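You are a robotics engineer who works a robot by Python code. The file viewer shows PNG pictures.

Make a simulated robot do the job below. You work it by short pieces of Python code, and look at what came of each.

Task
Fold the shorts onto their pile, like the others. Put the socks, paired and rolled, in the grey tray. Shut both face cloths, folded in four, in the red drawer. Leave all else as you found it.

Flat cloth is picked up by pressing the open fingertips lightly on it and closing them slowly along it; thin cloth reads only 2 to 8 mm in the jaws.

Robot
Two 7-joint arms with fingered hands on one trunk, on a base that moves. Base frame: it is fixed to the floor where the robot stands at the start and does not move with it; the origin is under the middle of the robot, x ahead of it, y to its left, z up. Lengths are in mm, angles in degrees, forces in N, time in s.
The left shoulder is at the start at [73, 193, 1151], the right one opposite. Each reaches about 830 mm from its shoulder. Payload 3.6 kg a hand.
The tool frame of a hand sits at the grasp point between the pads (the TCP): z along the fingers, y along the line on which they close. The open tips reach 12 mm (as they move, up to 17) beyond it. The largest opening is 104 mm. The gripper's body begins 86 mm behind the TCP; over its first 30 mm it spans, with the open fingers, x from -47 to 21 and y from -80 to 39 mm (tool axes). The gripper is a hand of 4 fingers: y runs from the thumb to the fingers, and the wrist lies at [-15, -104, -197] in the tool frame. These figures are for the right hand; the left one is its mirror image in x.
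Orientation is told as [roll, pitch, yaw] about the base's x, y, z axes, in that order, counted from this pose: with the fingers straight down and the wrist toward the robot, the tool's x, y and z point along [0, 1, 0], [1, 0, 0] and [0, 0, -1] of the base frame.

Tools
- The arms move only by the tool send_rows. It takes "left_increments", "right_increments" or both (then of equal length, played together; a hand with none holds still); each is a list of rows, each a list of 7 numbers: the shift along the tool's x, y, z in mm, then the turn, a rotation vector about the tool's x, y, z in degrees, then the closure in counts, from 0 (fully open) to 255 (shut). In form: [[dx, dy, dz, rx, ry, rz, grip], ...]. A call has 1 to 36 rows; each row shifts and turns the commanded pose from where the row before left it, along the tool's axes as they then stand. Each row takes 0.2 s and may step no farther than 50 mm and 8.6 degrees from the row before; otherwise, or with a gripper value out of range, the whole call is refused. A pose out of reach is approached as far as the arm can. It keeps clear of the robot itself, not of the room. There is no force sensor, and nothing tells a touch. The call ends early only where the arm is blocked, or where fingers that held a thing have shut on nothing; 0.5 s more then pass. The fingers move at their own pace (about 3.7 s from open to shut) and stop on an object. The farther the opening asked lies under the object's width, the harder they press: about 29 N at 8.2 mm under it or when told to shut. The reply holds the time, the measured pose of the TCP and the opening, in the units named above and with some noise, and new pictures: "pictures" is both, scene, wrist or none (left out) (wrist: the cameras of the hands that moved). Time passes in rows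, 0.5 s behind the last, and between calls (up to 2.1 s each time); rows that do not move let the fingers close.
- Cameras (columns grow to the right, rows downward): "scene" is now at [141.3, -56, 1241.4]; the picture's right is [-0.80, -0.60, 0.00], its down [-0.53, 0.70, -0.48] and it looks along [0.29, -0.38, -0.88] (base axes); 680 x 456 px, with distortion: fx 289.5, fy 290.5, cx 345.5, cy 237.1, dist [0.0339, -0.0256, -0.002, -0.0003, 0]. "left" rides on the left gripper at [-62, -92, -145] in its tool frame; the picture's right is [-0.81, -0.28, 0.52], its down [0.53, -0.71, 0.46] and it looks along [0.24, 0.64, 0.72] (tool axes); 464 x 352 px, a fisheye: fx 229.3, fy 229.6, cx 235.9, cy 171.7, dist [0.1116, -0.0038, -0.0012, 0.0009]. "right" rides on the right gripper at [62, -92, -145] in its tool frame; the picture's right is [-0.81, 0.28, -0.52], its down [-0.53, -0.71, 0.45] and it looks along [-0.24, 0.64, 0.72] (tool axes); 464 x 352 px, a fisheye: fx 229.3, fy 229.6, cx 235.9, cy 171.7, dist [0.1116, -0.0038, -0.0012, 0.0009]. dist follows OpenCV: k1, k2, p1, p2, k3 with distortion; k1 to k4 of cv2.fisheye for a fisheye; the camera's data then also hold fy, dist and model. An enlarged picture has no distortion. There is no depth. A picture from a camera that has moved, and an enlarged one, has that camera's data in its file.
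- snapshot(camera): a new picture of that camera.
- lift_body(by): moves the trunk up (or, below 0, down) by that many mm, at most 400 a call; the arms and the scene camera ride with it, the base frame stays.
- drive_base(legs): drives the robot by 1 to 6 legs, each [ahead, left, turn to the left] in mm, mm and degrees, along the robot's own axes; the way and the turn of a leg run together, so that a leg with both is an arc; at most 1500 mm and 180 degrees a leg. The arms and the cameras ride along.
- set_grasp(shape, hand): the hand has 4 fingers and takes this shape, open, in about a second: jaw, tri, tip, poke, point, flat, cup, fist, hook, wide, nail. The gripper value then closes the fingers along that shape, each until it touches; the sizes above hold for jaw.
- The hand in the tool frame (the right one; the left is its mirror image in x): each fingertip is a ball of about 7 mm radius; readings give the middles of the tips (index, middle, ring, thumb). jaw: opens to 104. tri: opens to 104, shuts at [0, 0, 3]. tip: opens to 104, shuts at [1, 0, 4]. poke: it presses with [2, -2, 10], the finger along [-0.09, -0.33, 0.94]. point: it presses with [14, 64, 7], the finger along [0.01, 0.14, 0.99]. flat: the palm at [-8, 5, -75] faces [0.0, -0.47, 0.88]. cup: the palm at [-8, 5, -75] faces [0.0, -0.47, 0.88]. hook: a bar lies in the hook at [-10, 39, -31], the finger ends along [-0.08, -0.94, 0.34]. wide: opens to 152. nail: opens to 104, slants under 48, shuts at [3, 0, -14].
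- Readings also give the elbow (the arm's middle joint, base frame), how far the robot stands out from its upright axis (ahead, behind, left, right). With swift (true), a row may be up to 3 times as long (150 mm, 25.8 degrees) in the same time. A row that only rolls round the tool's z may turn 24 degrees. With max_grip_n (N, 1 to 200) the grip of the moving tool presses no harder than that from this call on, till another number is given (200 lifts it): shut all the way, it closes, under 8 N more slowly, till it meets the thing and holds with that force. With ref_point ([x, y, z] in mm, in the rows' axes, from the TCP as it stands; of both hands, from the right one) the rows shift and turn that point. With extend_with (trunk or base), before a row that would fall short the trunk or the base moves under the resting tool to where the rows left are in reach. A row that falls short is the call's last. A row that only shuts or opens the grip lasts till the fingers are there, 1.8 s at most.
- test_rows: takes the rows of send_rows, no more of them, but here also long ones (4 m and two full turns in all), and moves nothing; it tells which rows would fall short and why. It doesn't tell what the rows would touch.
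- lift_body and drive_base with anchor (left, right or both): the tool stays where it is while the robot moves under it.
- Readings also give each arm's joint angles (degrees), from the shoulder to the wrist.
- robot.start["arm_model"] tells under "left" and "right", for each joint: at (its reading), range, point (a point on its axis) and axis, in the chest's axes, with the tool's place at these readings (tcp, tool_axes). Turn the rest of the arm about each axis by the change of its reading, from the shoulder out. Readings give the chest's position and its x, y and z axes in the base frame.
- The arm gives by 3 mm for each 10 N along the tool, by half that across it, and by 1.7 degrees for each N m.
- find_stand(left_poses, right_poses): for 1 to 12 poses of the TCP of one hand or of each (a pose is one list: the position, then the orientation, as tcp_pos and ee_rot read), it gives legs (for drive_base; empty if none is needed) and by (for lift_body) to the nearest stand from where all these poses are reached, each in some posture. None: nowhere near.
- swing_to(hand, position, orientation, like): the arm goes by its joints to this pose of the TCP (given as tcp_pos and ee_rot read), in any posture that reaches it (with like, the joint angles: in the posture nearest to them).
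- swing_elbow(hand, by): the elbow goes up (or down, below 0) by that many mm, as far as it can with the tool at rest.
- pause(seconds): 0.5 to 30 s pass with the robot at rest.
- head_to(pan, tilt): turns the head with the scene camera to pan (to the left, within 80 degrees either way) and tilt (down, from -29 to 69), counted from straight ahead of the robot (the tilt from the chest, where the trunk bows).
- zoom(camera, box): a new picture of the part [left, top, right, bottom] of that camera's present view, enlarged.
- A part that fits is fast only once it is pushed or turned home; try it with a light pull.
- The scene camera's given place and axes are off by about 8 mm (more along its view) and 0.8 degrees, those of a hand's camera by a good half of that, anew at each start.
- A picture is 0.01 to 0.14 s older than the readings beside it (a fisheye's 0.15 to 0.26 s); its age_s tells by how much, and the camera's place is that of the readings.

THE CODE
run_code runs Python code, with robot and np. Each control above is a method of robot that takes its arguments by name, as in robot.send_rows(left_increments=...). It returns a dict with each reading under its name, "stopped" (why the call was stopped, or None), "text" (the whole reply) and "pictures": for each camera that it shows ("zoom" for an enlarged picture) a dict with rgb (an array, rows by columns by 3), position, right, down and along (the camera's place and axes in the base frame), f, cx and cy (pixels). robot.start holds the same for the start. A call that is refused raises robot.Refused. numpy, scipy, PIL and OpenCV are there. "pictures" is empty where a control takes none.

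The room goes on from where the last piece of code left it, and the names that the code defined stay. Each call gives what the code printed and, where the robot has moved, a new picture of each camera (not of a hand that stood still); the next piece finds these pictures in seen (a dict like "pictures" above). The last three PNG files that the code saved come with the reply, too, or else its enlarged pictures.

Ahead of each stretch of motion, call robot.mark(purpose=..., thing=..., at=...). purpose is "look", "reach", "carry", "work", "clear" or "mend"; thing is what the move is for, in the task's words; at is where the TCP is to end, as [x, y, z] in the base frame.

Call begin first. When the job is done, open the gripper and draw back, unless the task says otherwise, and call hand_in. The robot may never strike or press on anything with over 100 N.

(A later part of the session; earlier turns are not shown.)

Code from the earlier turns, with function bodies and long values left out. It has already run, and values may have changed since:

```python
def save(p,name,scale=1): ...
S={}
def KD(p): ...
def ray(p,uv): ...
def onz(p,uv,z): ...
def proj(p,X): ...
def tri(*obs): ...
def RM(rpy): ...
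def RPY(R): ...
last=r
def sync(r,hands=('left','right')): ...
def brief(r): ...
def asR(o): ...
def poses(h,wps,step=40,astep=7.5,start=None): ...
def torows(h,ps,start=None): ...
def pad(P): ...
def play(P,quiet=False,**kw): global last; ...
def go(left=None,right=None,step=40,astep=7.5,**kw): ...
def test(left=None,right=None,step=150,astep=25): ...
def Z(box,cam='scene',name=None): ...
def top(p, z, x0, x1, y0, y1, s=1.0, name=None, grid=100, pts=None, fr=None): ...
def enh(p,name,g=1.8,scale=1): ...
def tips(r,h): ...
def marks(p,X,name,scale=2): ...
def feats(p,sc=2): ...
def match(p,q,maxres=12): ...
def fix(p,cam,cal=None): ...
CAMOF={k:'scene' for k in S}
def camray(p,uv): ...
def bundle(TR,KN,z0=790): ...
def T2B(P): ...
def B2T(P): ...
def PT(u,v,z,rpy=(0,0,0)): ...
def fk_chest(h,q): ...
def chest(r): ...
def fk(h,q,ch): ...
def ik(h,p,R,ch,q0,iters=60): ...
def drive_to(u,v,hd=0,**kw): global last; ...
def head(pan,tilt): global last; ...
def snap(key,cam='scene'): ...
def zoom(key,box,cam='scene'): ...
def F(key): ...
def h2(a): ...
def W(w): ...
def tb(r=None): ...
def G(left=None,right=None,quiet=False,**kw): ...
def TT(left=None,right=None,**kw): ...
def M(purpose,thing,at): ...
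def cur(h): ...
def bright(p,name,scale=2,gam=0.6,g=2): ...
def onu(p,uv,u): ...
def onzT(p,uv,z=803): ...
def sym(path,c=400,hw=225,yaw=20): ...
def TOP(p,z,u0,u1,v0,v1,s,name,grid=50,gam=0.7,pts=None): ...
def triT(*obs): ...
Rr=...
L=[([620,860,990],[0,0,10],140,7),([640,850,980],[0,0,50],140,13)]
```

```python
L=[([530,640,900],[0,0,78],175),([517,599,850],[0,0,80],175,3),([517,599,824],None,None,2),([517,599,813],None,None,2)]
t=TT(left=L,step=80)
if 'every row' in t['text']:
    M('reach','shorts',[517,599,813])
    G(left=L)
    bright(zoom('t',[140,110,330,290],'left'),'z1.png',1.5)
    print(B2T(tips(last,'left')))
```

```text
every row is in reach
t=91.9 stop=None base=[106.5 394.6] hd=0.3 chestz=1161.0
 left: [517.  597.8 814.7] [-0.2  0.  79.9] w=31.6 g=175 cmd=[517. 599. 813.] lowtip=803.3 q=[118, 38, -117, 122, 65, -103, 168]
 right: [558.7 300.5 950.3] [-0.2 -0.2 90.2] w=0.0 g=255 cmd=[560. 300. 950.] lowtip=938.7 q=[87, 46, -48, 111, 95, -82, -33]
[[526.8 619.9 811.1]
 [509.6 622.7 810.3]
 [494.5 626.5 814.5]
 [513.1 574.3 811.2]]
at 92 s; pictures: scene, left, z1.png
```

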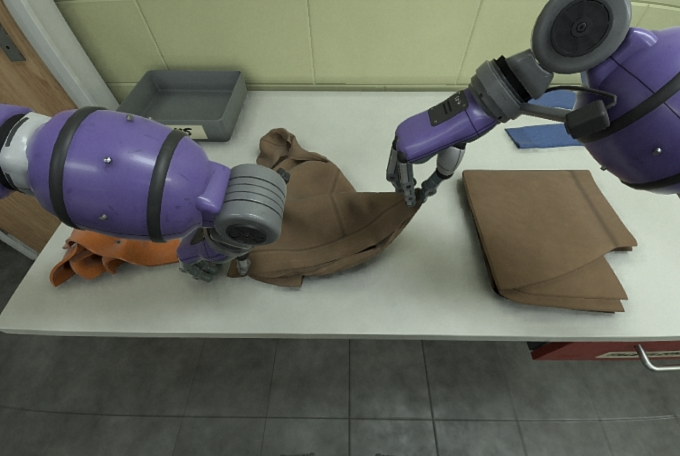

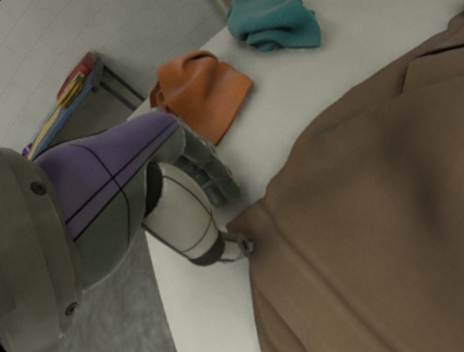

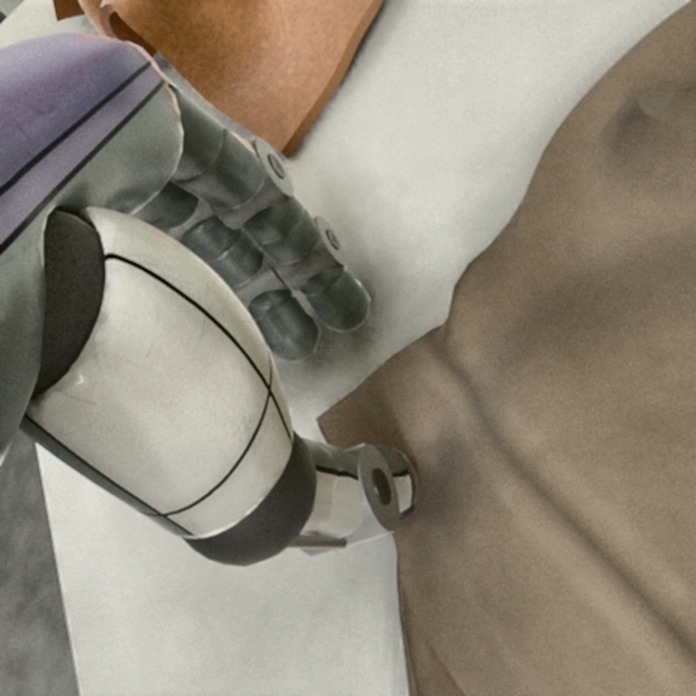

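```python
G(left=[([516,593,813],None,255,5),(None,None,255,1)])
bright(zoom('t',[140,110,330,290],'left'),'z1.png',1.5)
M('work','shorts',[540,600,950])
G(left=[([516,593,840],None,None,2),([540,600,950],[0,0,70],None,4)],right=[(None,None,None,2),([570,280,980],None,None,4)])
save(snap('t'),'a.png',2);bright(snap('l1','left'),'z2.png')
```

```text
t=93.5 stop=None base=[106.4 394.7] hd=0.3 chestz=1160.9
 left: [516.2 592.1 814.7] [-0.2  0.  79.9] w=0.0 g=255 cmd=[516. 593. 813.] lowtip=802.9 q=[118, 37, -116, 122, 66, -104, 169]
 right: [558.7 300.5 950.3] [-0.2 -0.2 90.2] w=0.0 g=255 cmd=[560. 300. 950.] lowtip=938.7 q=[87, 46, -48, 111, 95, -82, -33]
t=95.2 stop=None base=[106.5 394.6] hd=0.3 chestz=1161.5
 left: [539.2 599.6 950.2] [ 0.   0.  70.1] w=0.0 g=255 cmd=[540. 600. 950.] lowtip=938.9 q=[141, 41, -115, 128, 80, -105, 152]
 right: [569.3 280.5 980.1] [-0.1 -0.2 90.2] w=0.0 g=255 cmd=[570. 280. 980.] lowtip=968.5 q=[90, 47, -46, 108, 99, -86, -35]
at 96 s; pictures: scene, right, left, z1.png, a.png, z2.png
```

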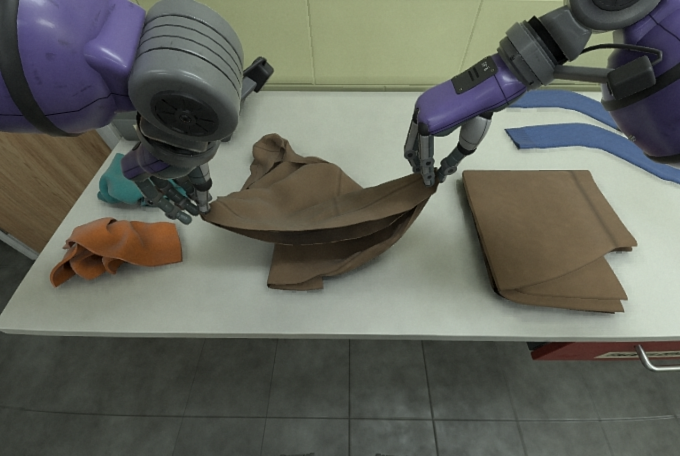

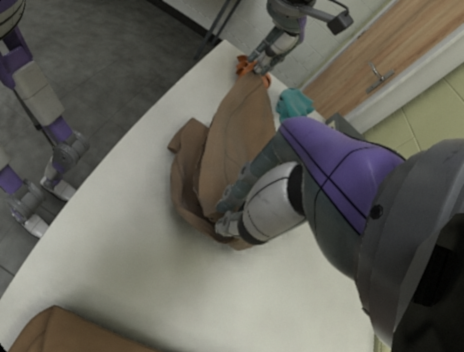

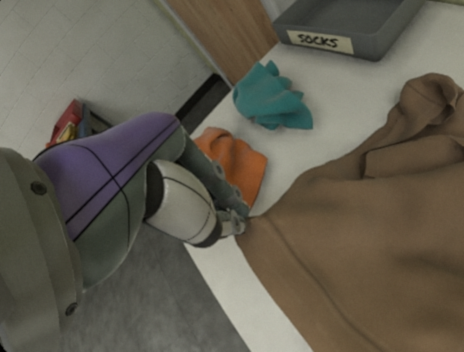

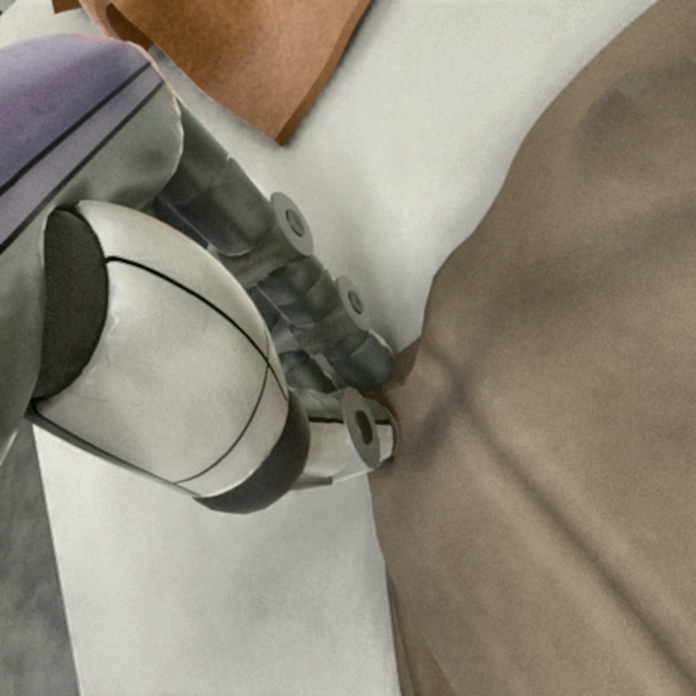

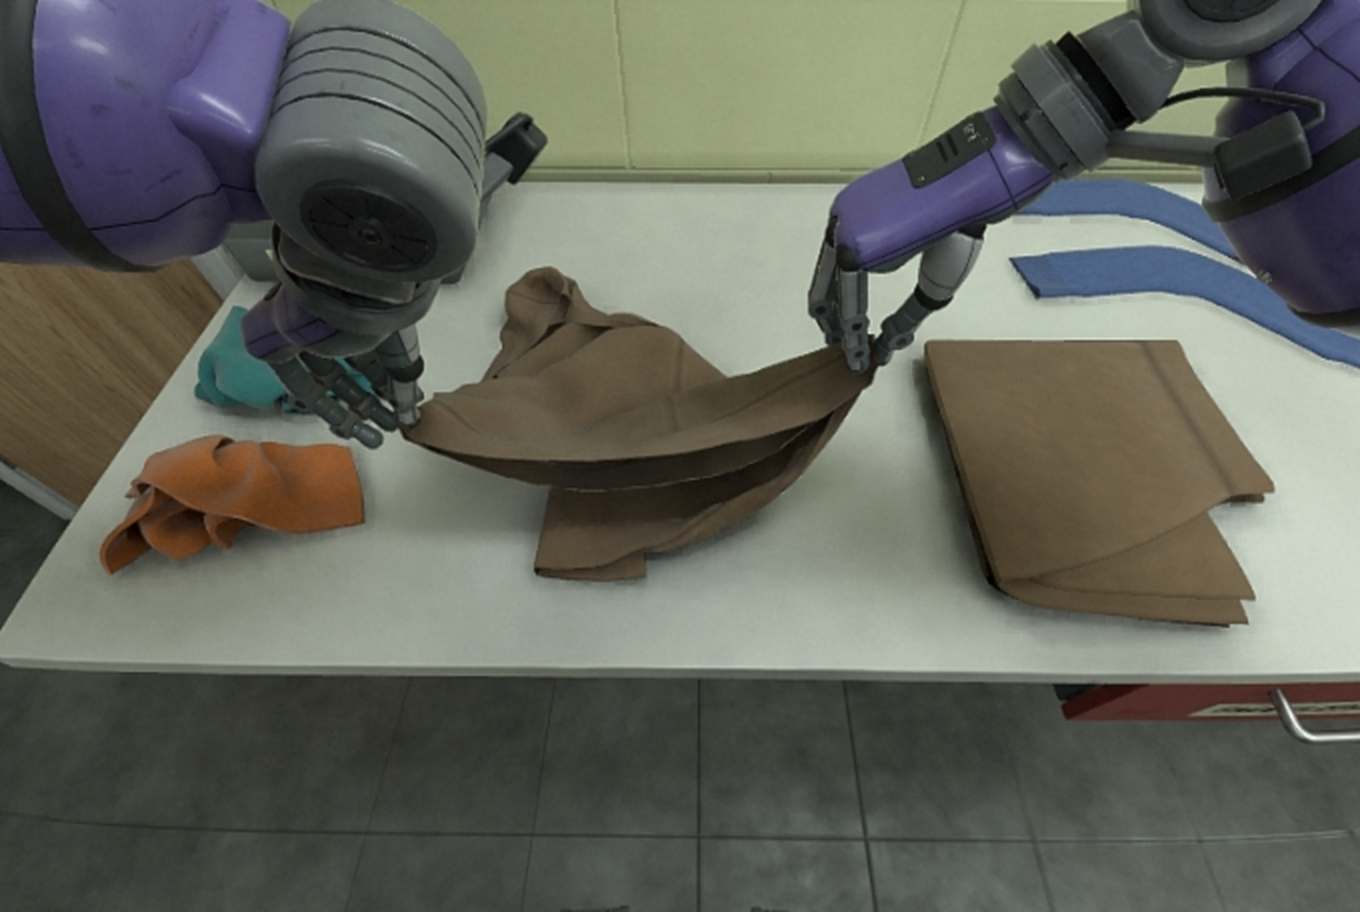

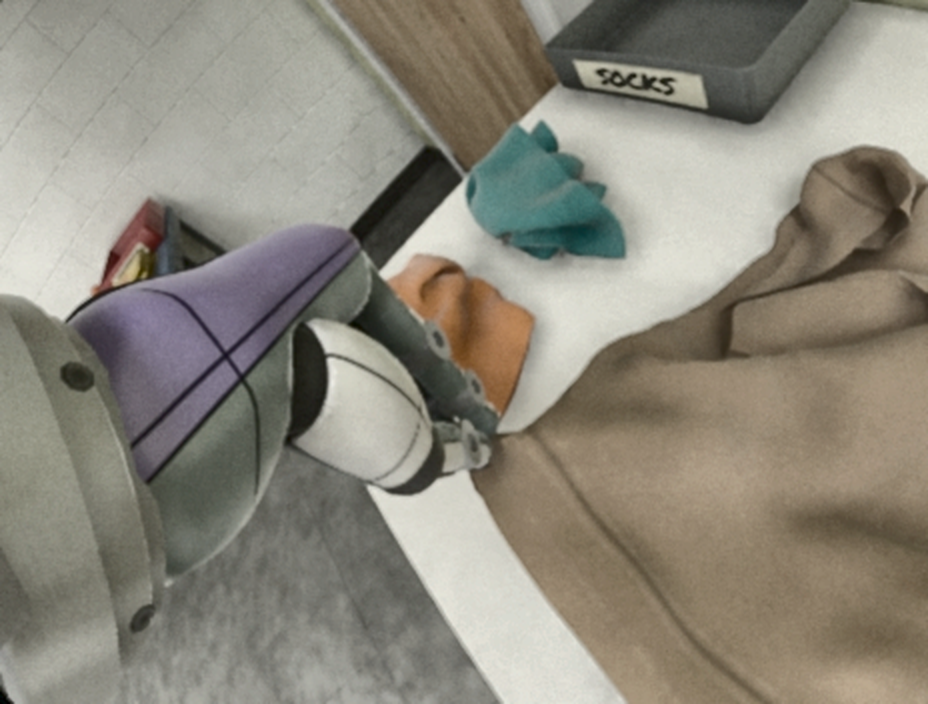

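```python
def pair(uc,vc,z,phi,hw,ol,orr,n=None):
    d=np.array([np.cos(np.radians(phi)),np.sin(np.radians(phi)),0])*hw; c=np.array([uc,vc,z],float)
    e=() if n is None else (n,)
    return (c+d,ol,None,*e),(c-d,orr,None,*e)
def pairs(lst):
    o=[pair(*a) for a in lst]; return [a for a,b in o],[b for a,b in o]
path=[(610,430,1080,85,164,[0,-10,45],[0,-15,75],6),(660,420,1220,68,166,[0,-20,15],[0,-30,60],6),(690,400,1310,50,168,[0,-30,-10],[0,-45,50],6),
      (705,340,1320,25,168,[0,-35,-25],[0,-50,45],5),(715,280,1320,0,168,[0,-35,-30],[0,-50,45],5)]
L,Rr=pairs(path); TT(left=L,right=Rr);
```

```text
left hand would fall short: row 26, 27, 28 (row 26: the arm is stretched; short by 4.0 mm and 0.0 degrees; no clear posture reaches the last pose from here; it does with the base 100.0 mm ahead and 0.0 to the left; with extend_with the robot looks for a place from which the rows are in reach)
at 96 s; pictures: scene
```

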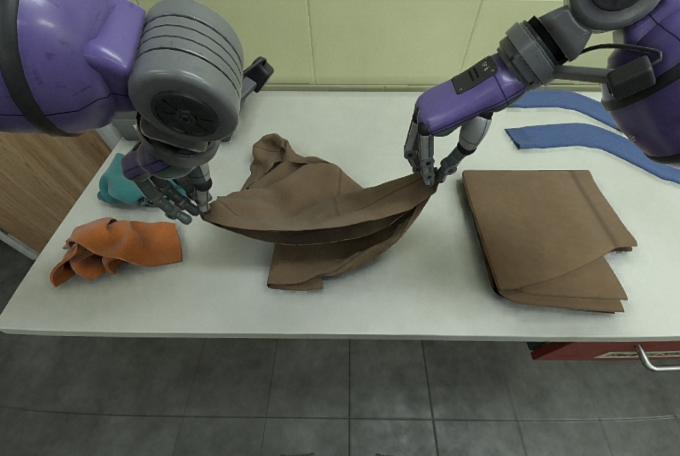

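```python
path=[(610,430,1080,85,164,[0,-10,45],[0,-15,75],7),(660,425,1220,68,166,[0,-20,15],[0,-30,60],7),(680,420,1320,50,168,[0,-30,-10],[0,-45,50],7)]
L,Rr=pairs(path)
M('work','shorts',L[-1][0])
G(left=L,right=Rr)
head(0,27)
save(snap('t'),'a.png',2)
```

```text
t=100.5 stop=None base=[106.5 394.6] hd=0.3 chestz=1161.0
 left: [ 787.4  547.6 1319.4] [  0.2 -30.   -9.8] w=0.0 g=255 cmd=[ 788.   548.7 1320. ] lowtip=1308.7 q=[151, 37, -85, 76, 73, -62, 36]
 right: [ 571.3  292.1 1319.7] [  0.1 -44.9  50.1] w=0.0 g=255 cmd=[ 572.   291.3 1320. ] lowtip=1302.9 q=[112, 54, -27, 118, 91, -63, 18]
at 102 s; pictures: scene, right, left, a.png
```

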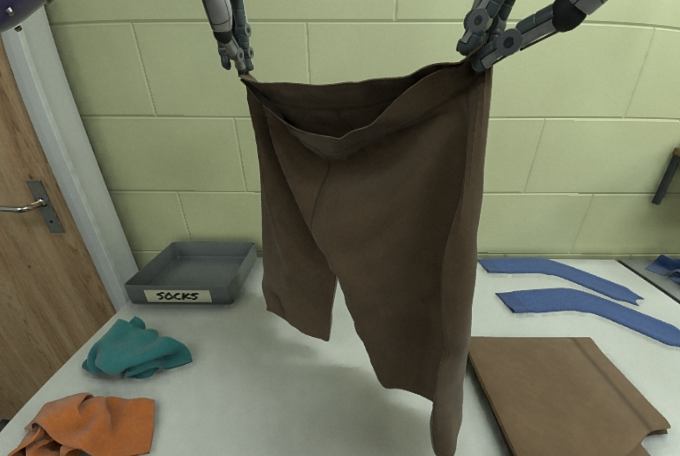

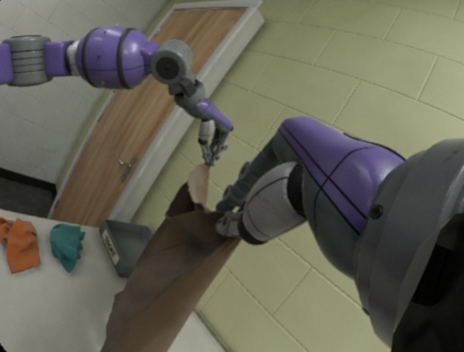

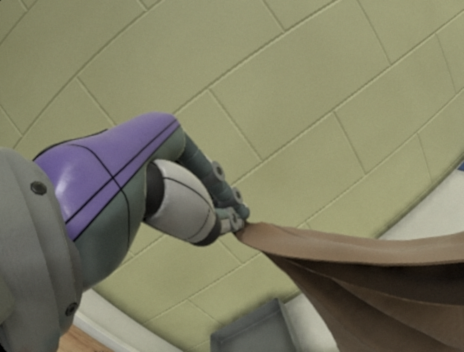

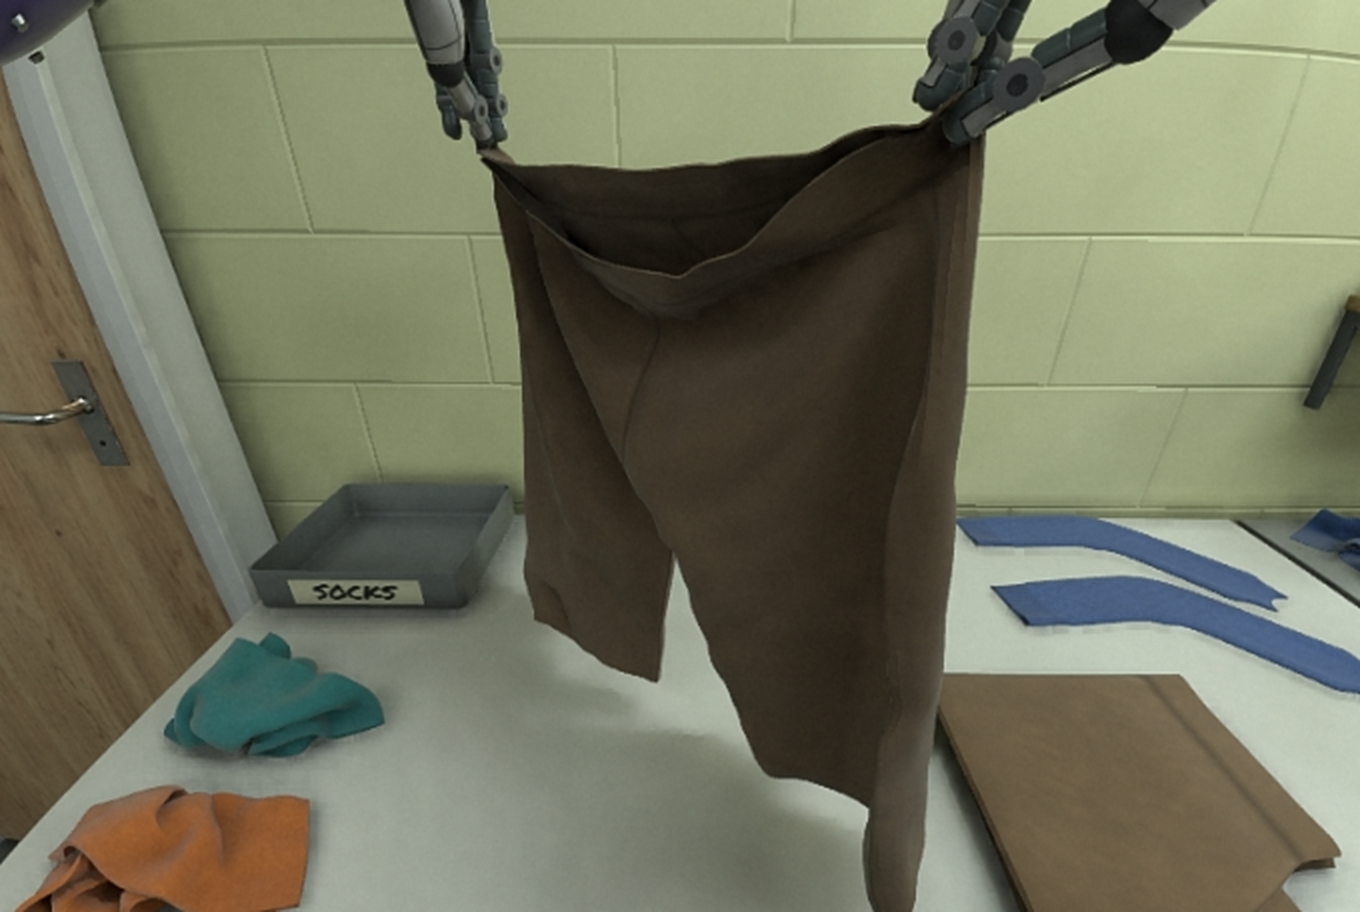

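```python
bright(zoom('o1',[200,20,520,240]),'z1.png',gam=0.45)
bright(zoom('o2',[240,235,520,456]),'z2.png',gam=0.45)
bright(zoom('o3',[190,170,300,270],'left'),'z3.png',1.5)
```

```text
at 105 s; pictures: z1.png, z2.png, z3.png
```

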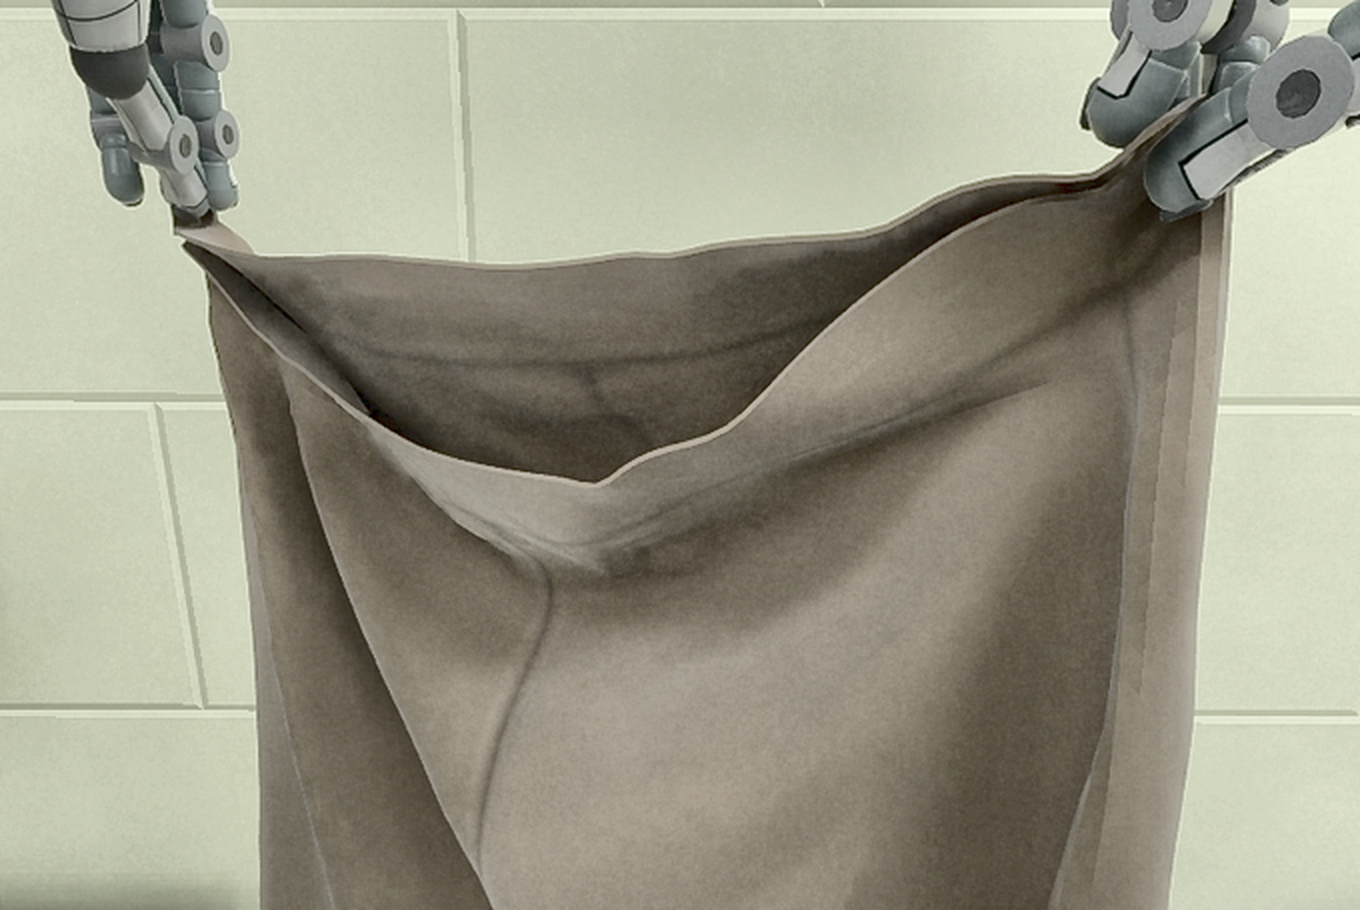

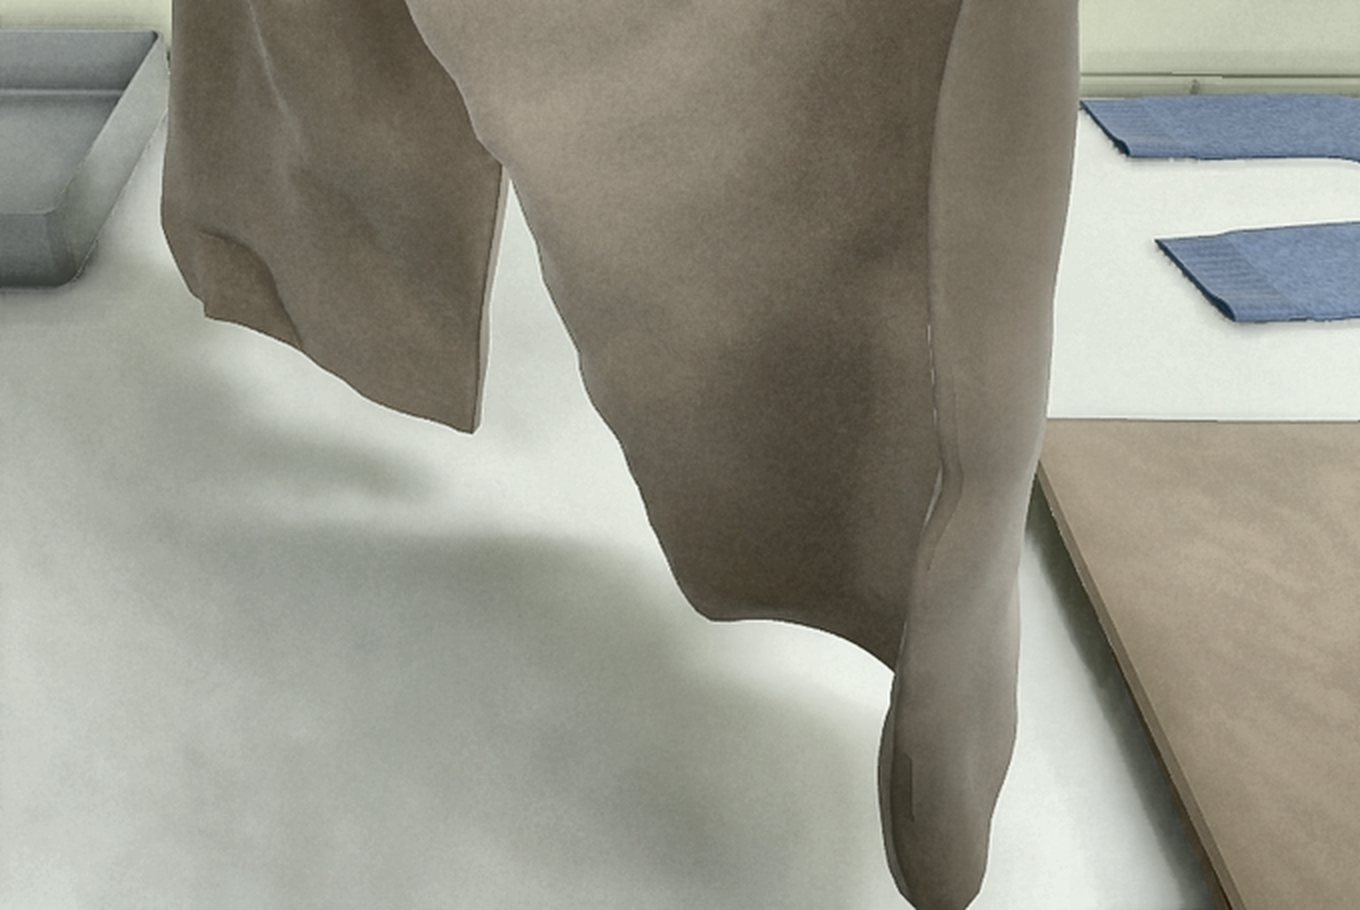

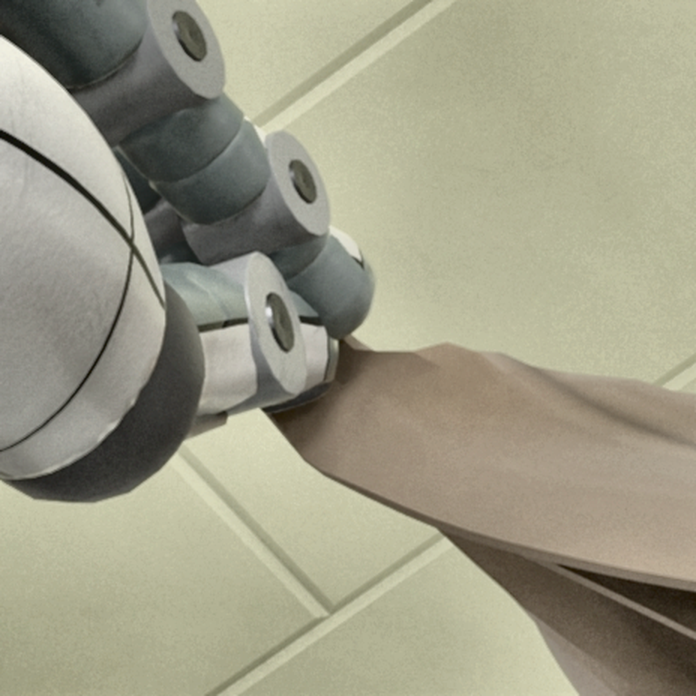

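```python
path=[(672,400,1320,25,170,[0,-33,-25],[0,-48,52],5),(660,370,1320,0,170,[0,-35,-35],[0,-50,55],5)]
L,Rr=pairs(path); TT(left=L,right=Rr);
p=F('t')
for n,uv in [('A inner',(385,388)),('B inner',(329,340)),('B outer',(268,311))]: print(n,onzT(p,uv,860))
```

```text
every row is in reach
A inner [605.  331.9 860. ]
B inner [703.5 429.2 860. ]
B outer [783.2 567.2 860. ]
at 105 s; pictures: scene
```

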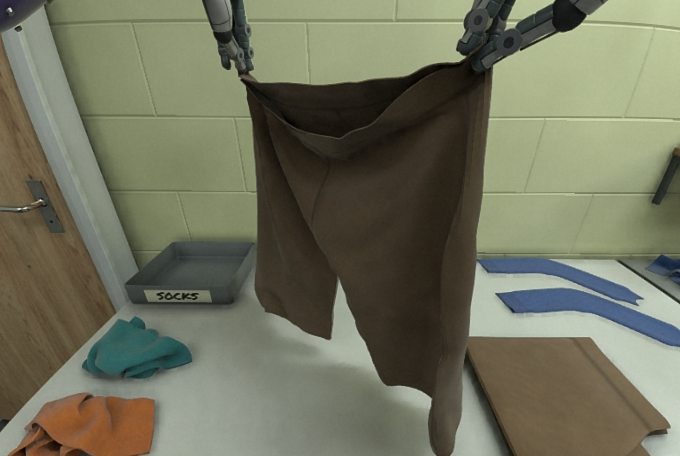

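```python
M('work','shorts',L[-1][0])
G(left=L,right=Rr)
head(0,45)
bright(snap('t'),'a.png'); bright(snap('l1','left'),'z1.png'); bright(snap('r1','right'),'z2.png')
```

```text
t=107.0 stop=None base=[106.5 394.6] hd=0.3 chestz=1161.7
 left: [ 828.8  368.5 1319.3] [  0.3 -35.  -35.3] w=0.0 g=255 cmd=[ 830.  370. 1320.] lowtip=1308.3 q=[142, 14, -75, 50, 88, -48, 6]
 right: [ 489.2  369.9 1320. ] [  0.4 -50.   54.9] w=0.0 g=255 cmd=[ 490.  370. 1320.] lowtip=1302.8 q=[116, 49, -28, 134, 81, -61, 40]
at 109 s; pictures: scene, right, left, a.png, z1.png, z2.png
```

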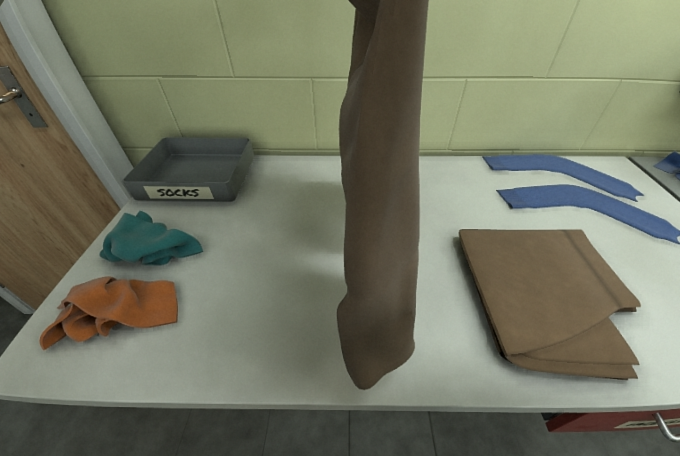

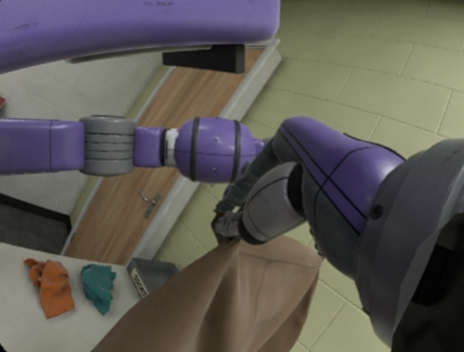

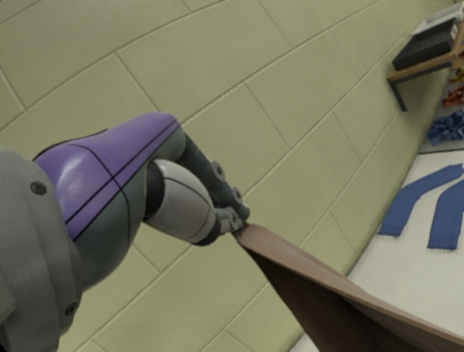

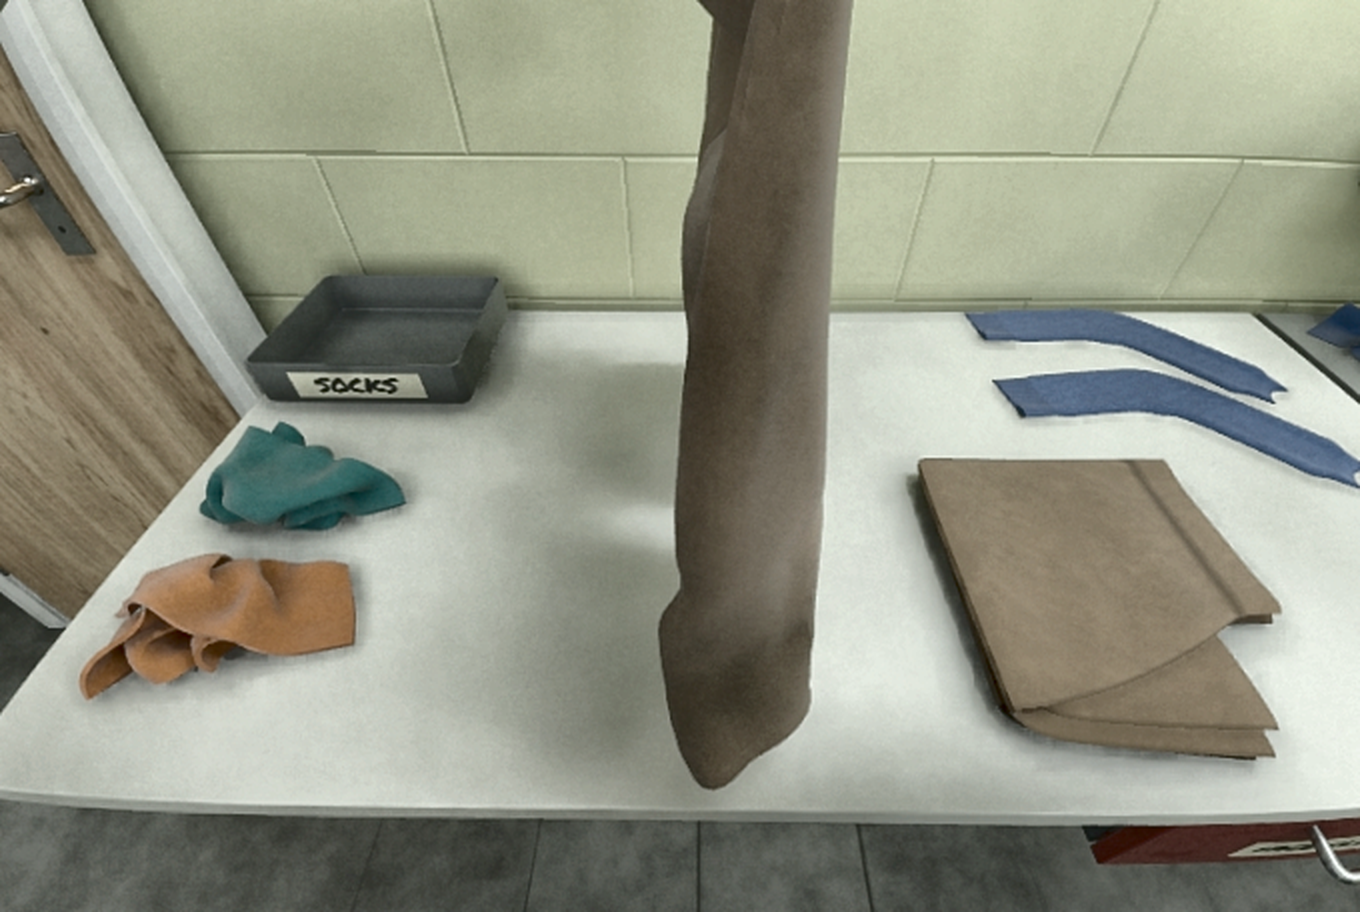

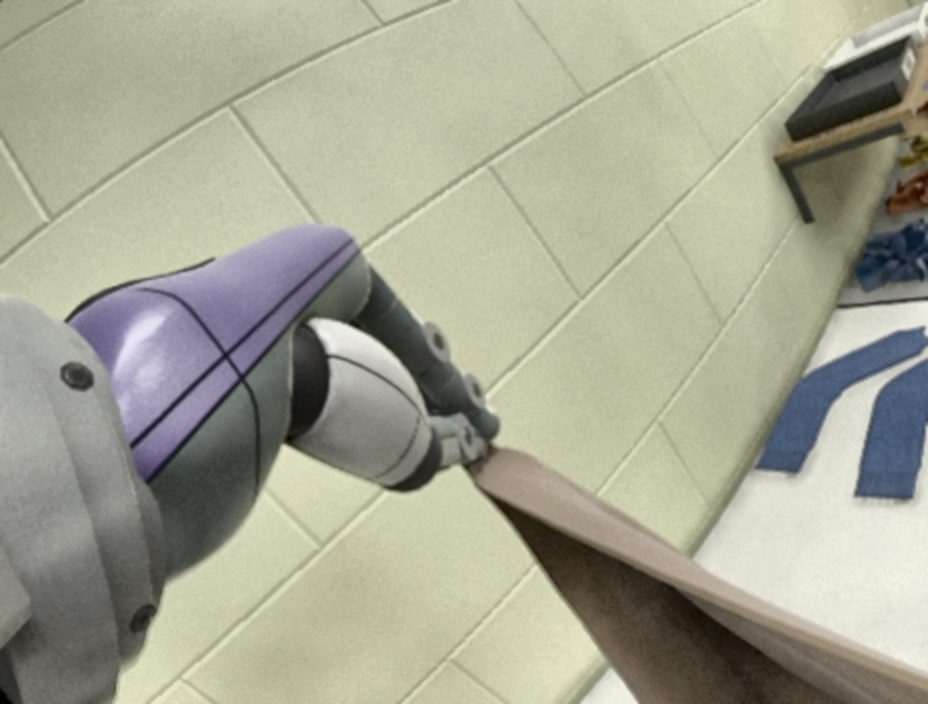

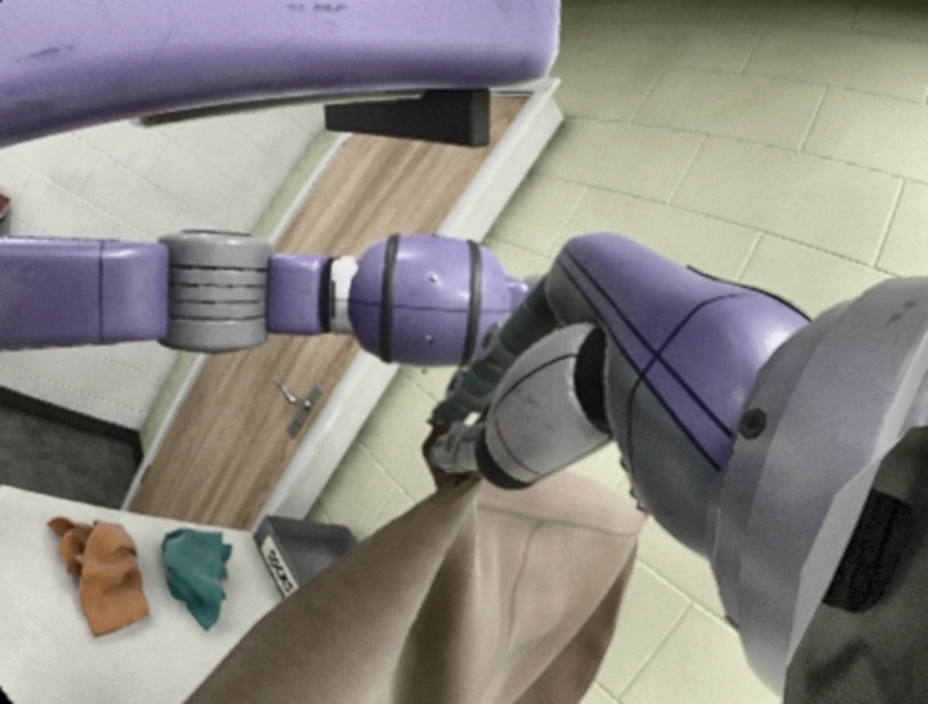

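```python
M('work','shorts',[804,165,1320])
drive_to(80,190)
tb()
print(last['stands out'])
bright(snap('t'),'a.png')
```

```text
t=112.2 stopped=None base=[116.0, 177.4, -10.1] chest=[170.8, 163.1, 1161.6] trunk=[-385.0, 151.0]
 left: [818.6, 19.3, 1319.5] [0.3, -35.1, -45.5] w=0.0 q=[142.0, 13.7, -75.1, 50.2, 88.0, -47.5, 6.3] elb=[508.0, 346.0, 1278.0] | cmd [ 818.6   19.3 1319.5]
 right: [484.3, 81.1, 1319.9] [0.5, -50.0, 44.5] w=0.0 q=[116.0, 49.1, -28.4, 133.9, 81.1, -60.8, 40.0] elb=[327.0, -290.0, 1165.0] | cmd [ 484.3   81.1 1319.9]
base in T [ 83.1 195. ] 0.0
t=112.2 stop=None base=[ 83.1 195. ] hd=0.0 chestz=1161.6
 left: [ 802.5  162.6 1319.5] [  0.3 -35.1 -35.4] w=0.0 g=255 cmd=[ 802.5  162.6 1319.5] lowtip=1308.5 q=[142, 14, -75, 50, 88, -48, 6]
 right: [ 462.6  164.8 1319.9] [  0.5 -50.   54.6] w=0.0 g=255 cmd=[ 462.6  164.8 1319.9] lowtip=1302.7 q=[116, 49, -28, 134, 81, -61, 40]
[750.0, 260.0, 310.0, 500.0]
at 112 s; pictures: scene, right, left, a.png
```

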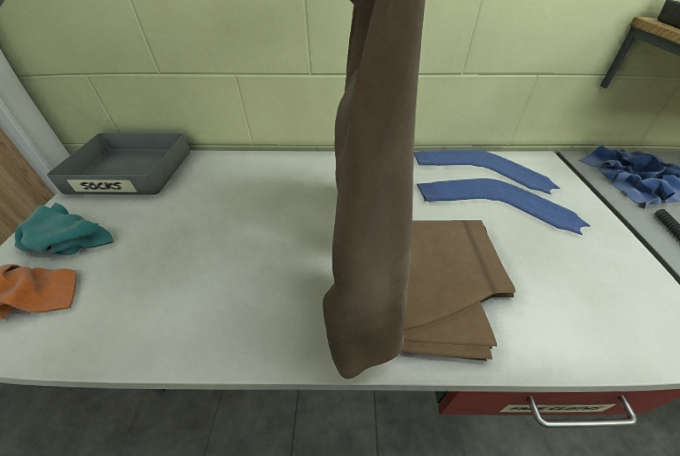

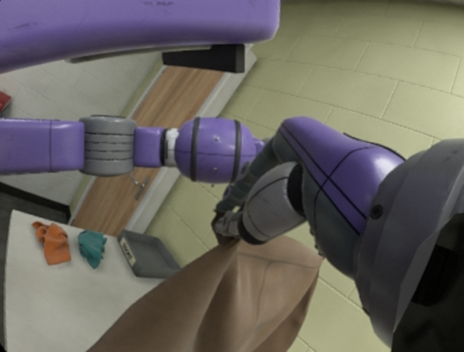

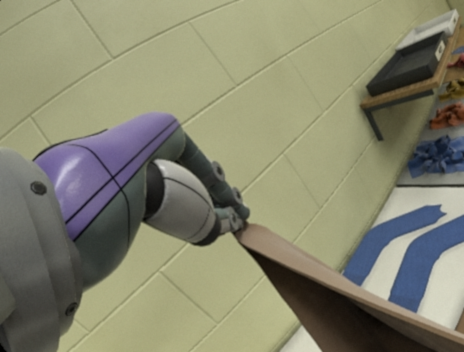

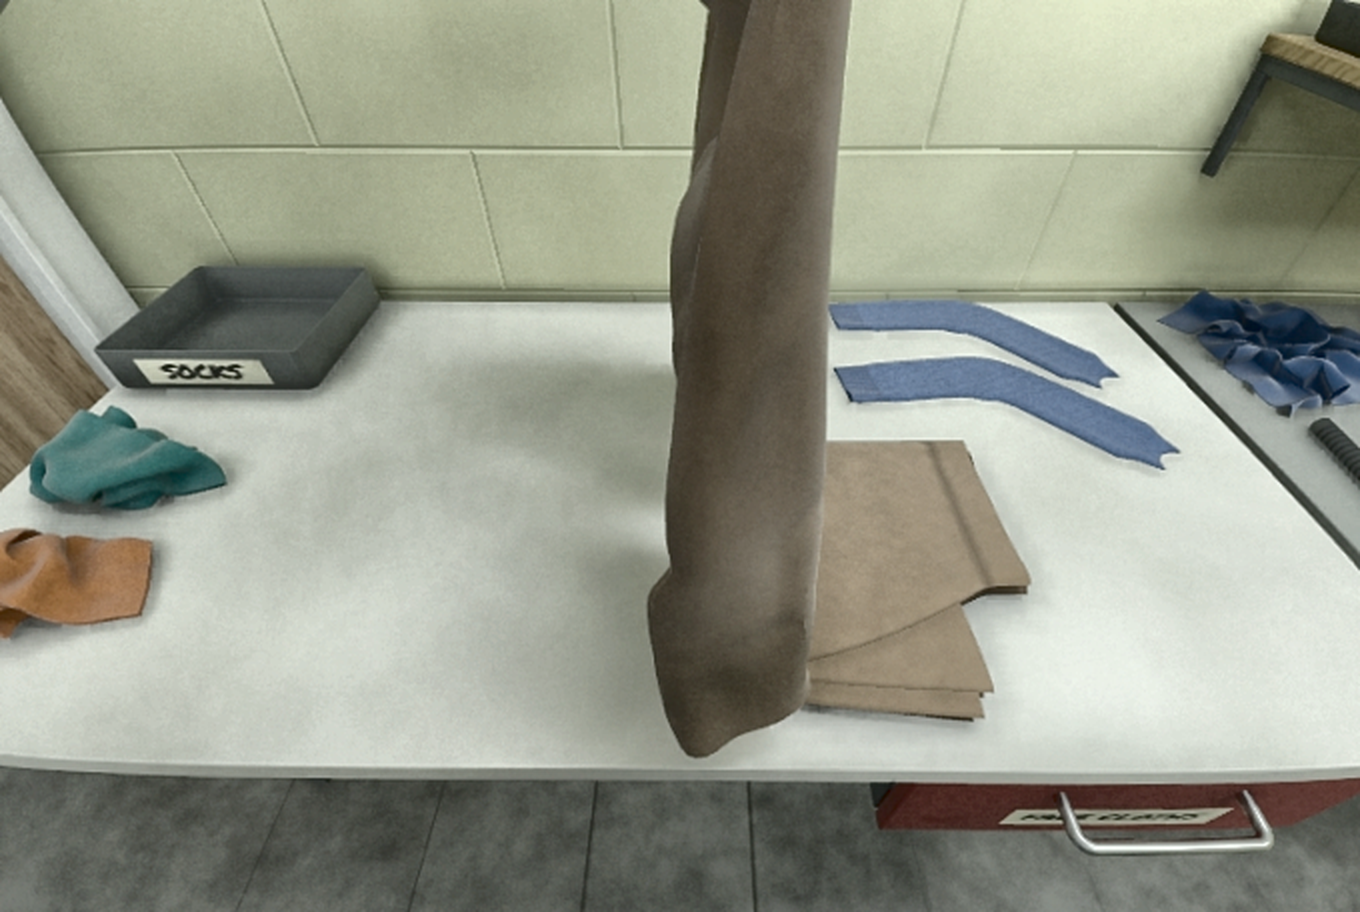

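```python
path=[(640,225,1275,0,171,[0,-35,-28],[0,-45,55],4),(675,320,1195,0,171,[0,-38,-20],[0,-38,58],6),(700,440,1095,0,171,[0,-40,-12],[0,-28,60],7)]
L,Rr=pairs(path); t=TT(left=L,right=Rr)
if 'every row' in t['text']:
    M('work','shorts',L[-1][0])
    G(left=L,right=Rr)
    bright(snap('t'),'a.png')
```

```text
every row is in reach
t=118.4 stop=None base=[ 83.  194.8] hd=0.0 chestz=1162.0
 left: [ 870.2  439.6 1094.8] [ -0.2 -39.9 -12.2] w=0.0 g=255 cmd=[ 871.  440. 1095.] lowtip=1083.6 q=[119, 45, -83, 69, 57, -22, 31]
 right: [ 528.7  440.4 1094.6] [  0.  -28.1  60. ] w=0.0 g=255 cmd=[ 529.  440. 1095.] lowtip=1079.4 q=[111, 4, -70, 106, 45, -60, 44]
at 118 s; pictures: scene, right, left, a.png
```

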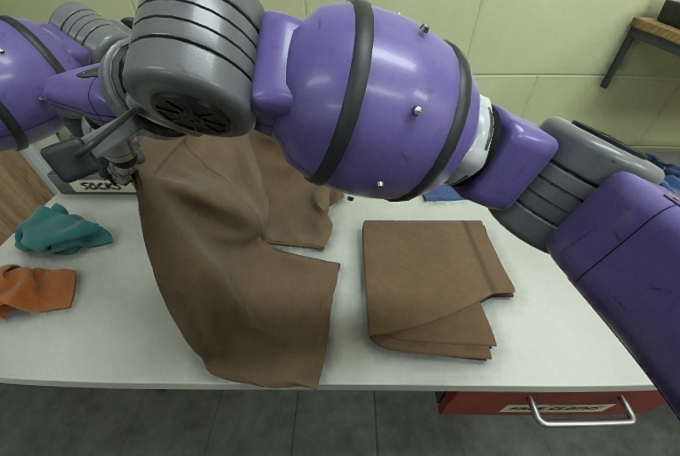

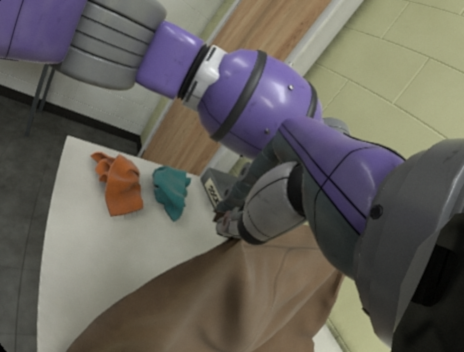

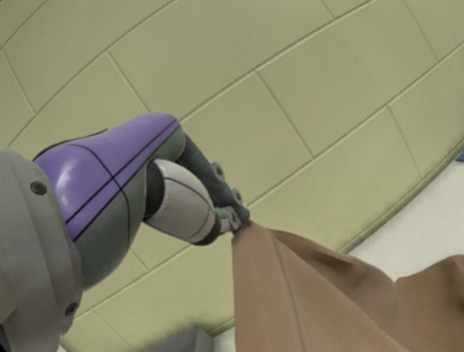

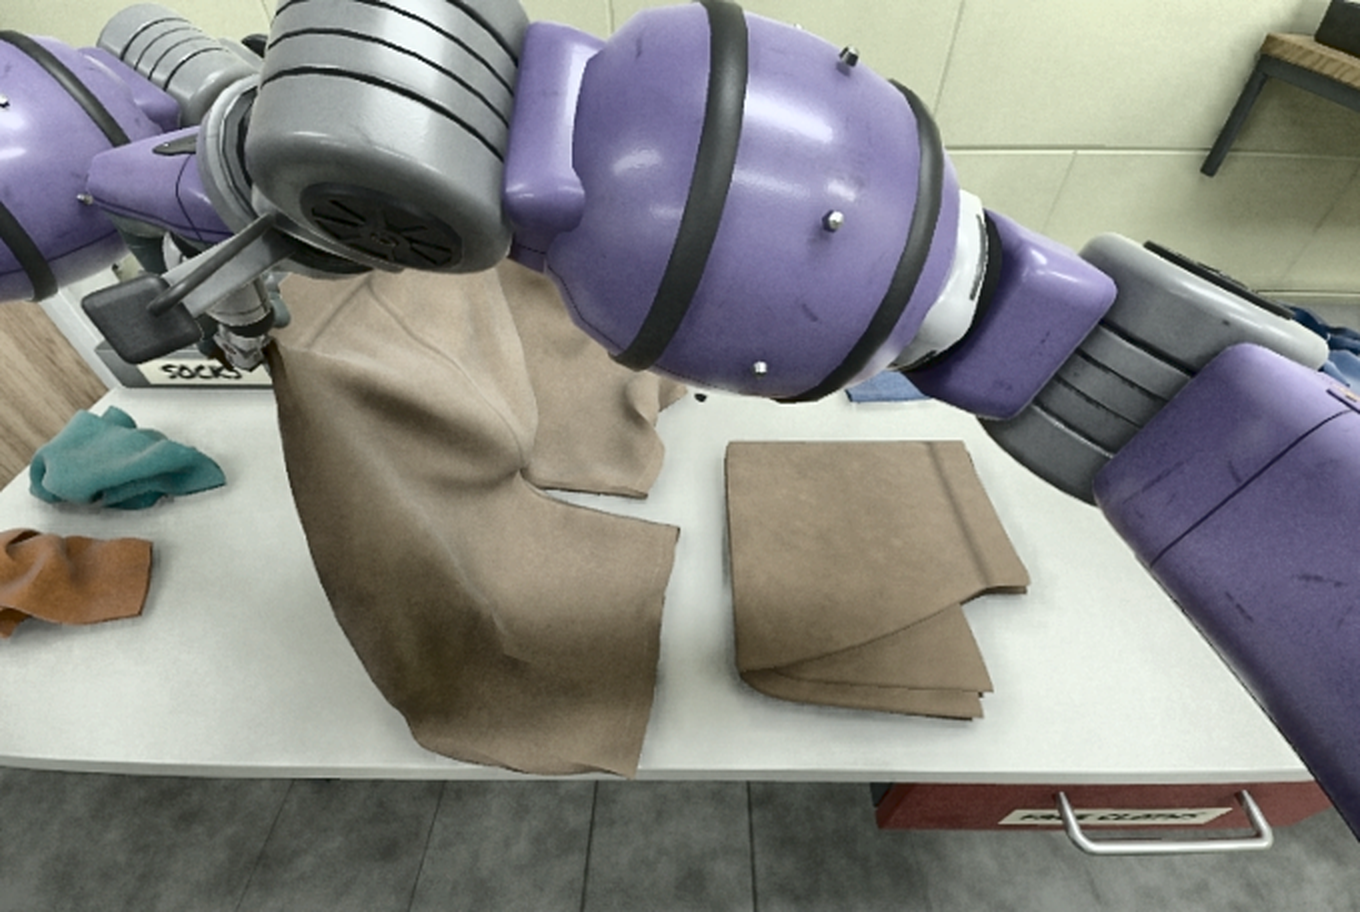

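```python
drive_to(140,450,anchor='both')
tb()
path=[(710,560,975,0,172,[0,-32,-15],[0,-18,50],6),(715,635,880,0,173,[0,-25,-15],[0,-8,40],5),(717,668,828,0,174,[0,-20,-15],[0,0,35],4)]
L,Rr=pairs(path); t=TT(left=L,right=Rr)
```

```text
t=126.5 stopped=None base=[218.7, 414.0, -10.5] chest=[270.9, 405.2, 1162.6] trunk=[-386.0, 150.0]
 left: [933.6, 279.2, 1095.0] [-0.1, -39.9, -22.4] w=0.0 q=[112.7, 22.7, -75.3, 85.6, 18.2, -54.6, 65.4] elb=[632.0, 632.0, 1126.0] | cmd [ 933.6  279.2 1095. ]
 right: [597.6, 340.2, 1094.4] [0.1, -28.1, 49.7] w=0.0 q=[101.6, 56.0, -53.1, 143.2, 71.5, -52.5, 31.5] elb=[397.0, -63.0, 1110.0] | cmd [ 597.6  340.2 1094.4]
base in T [142.7 445.9] -0.40000000000000036
t=126.5 stop=None base=[142.7 445.9] hd=-0.4 chestz=1162.6
 left: [ 870.2  438.6 1095. ] [ -0.1 -39.9 -12.3] w=0.0 g=255 cmd=[ 870.2  438.6 1095. ] lowtip=1083.8 q=[113, 23, -75, 86, 18, -55, 65]
 right: [ 528.7  439.7 1094.4] [  0.1 -28.1  59.8] w=0.0 g=255 cmd=[ 528.7  439.7 1094.4] lowtip=1079.2 q=[102, 56, -53, 143, 72, -52, 32]
every row is in reach
at 127 s; pictures: scene
```

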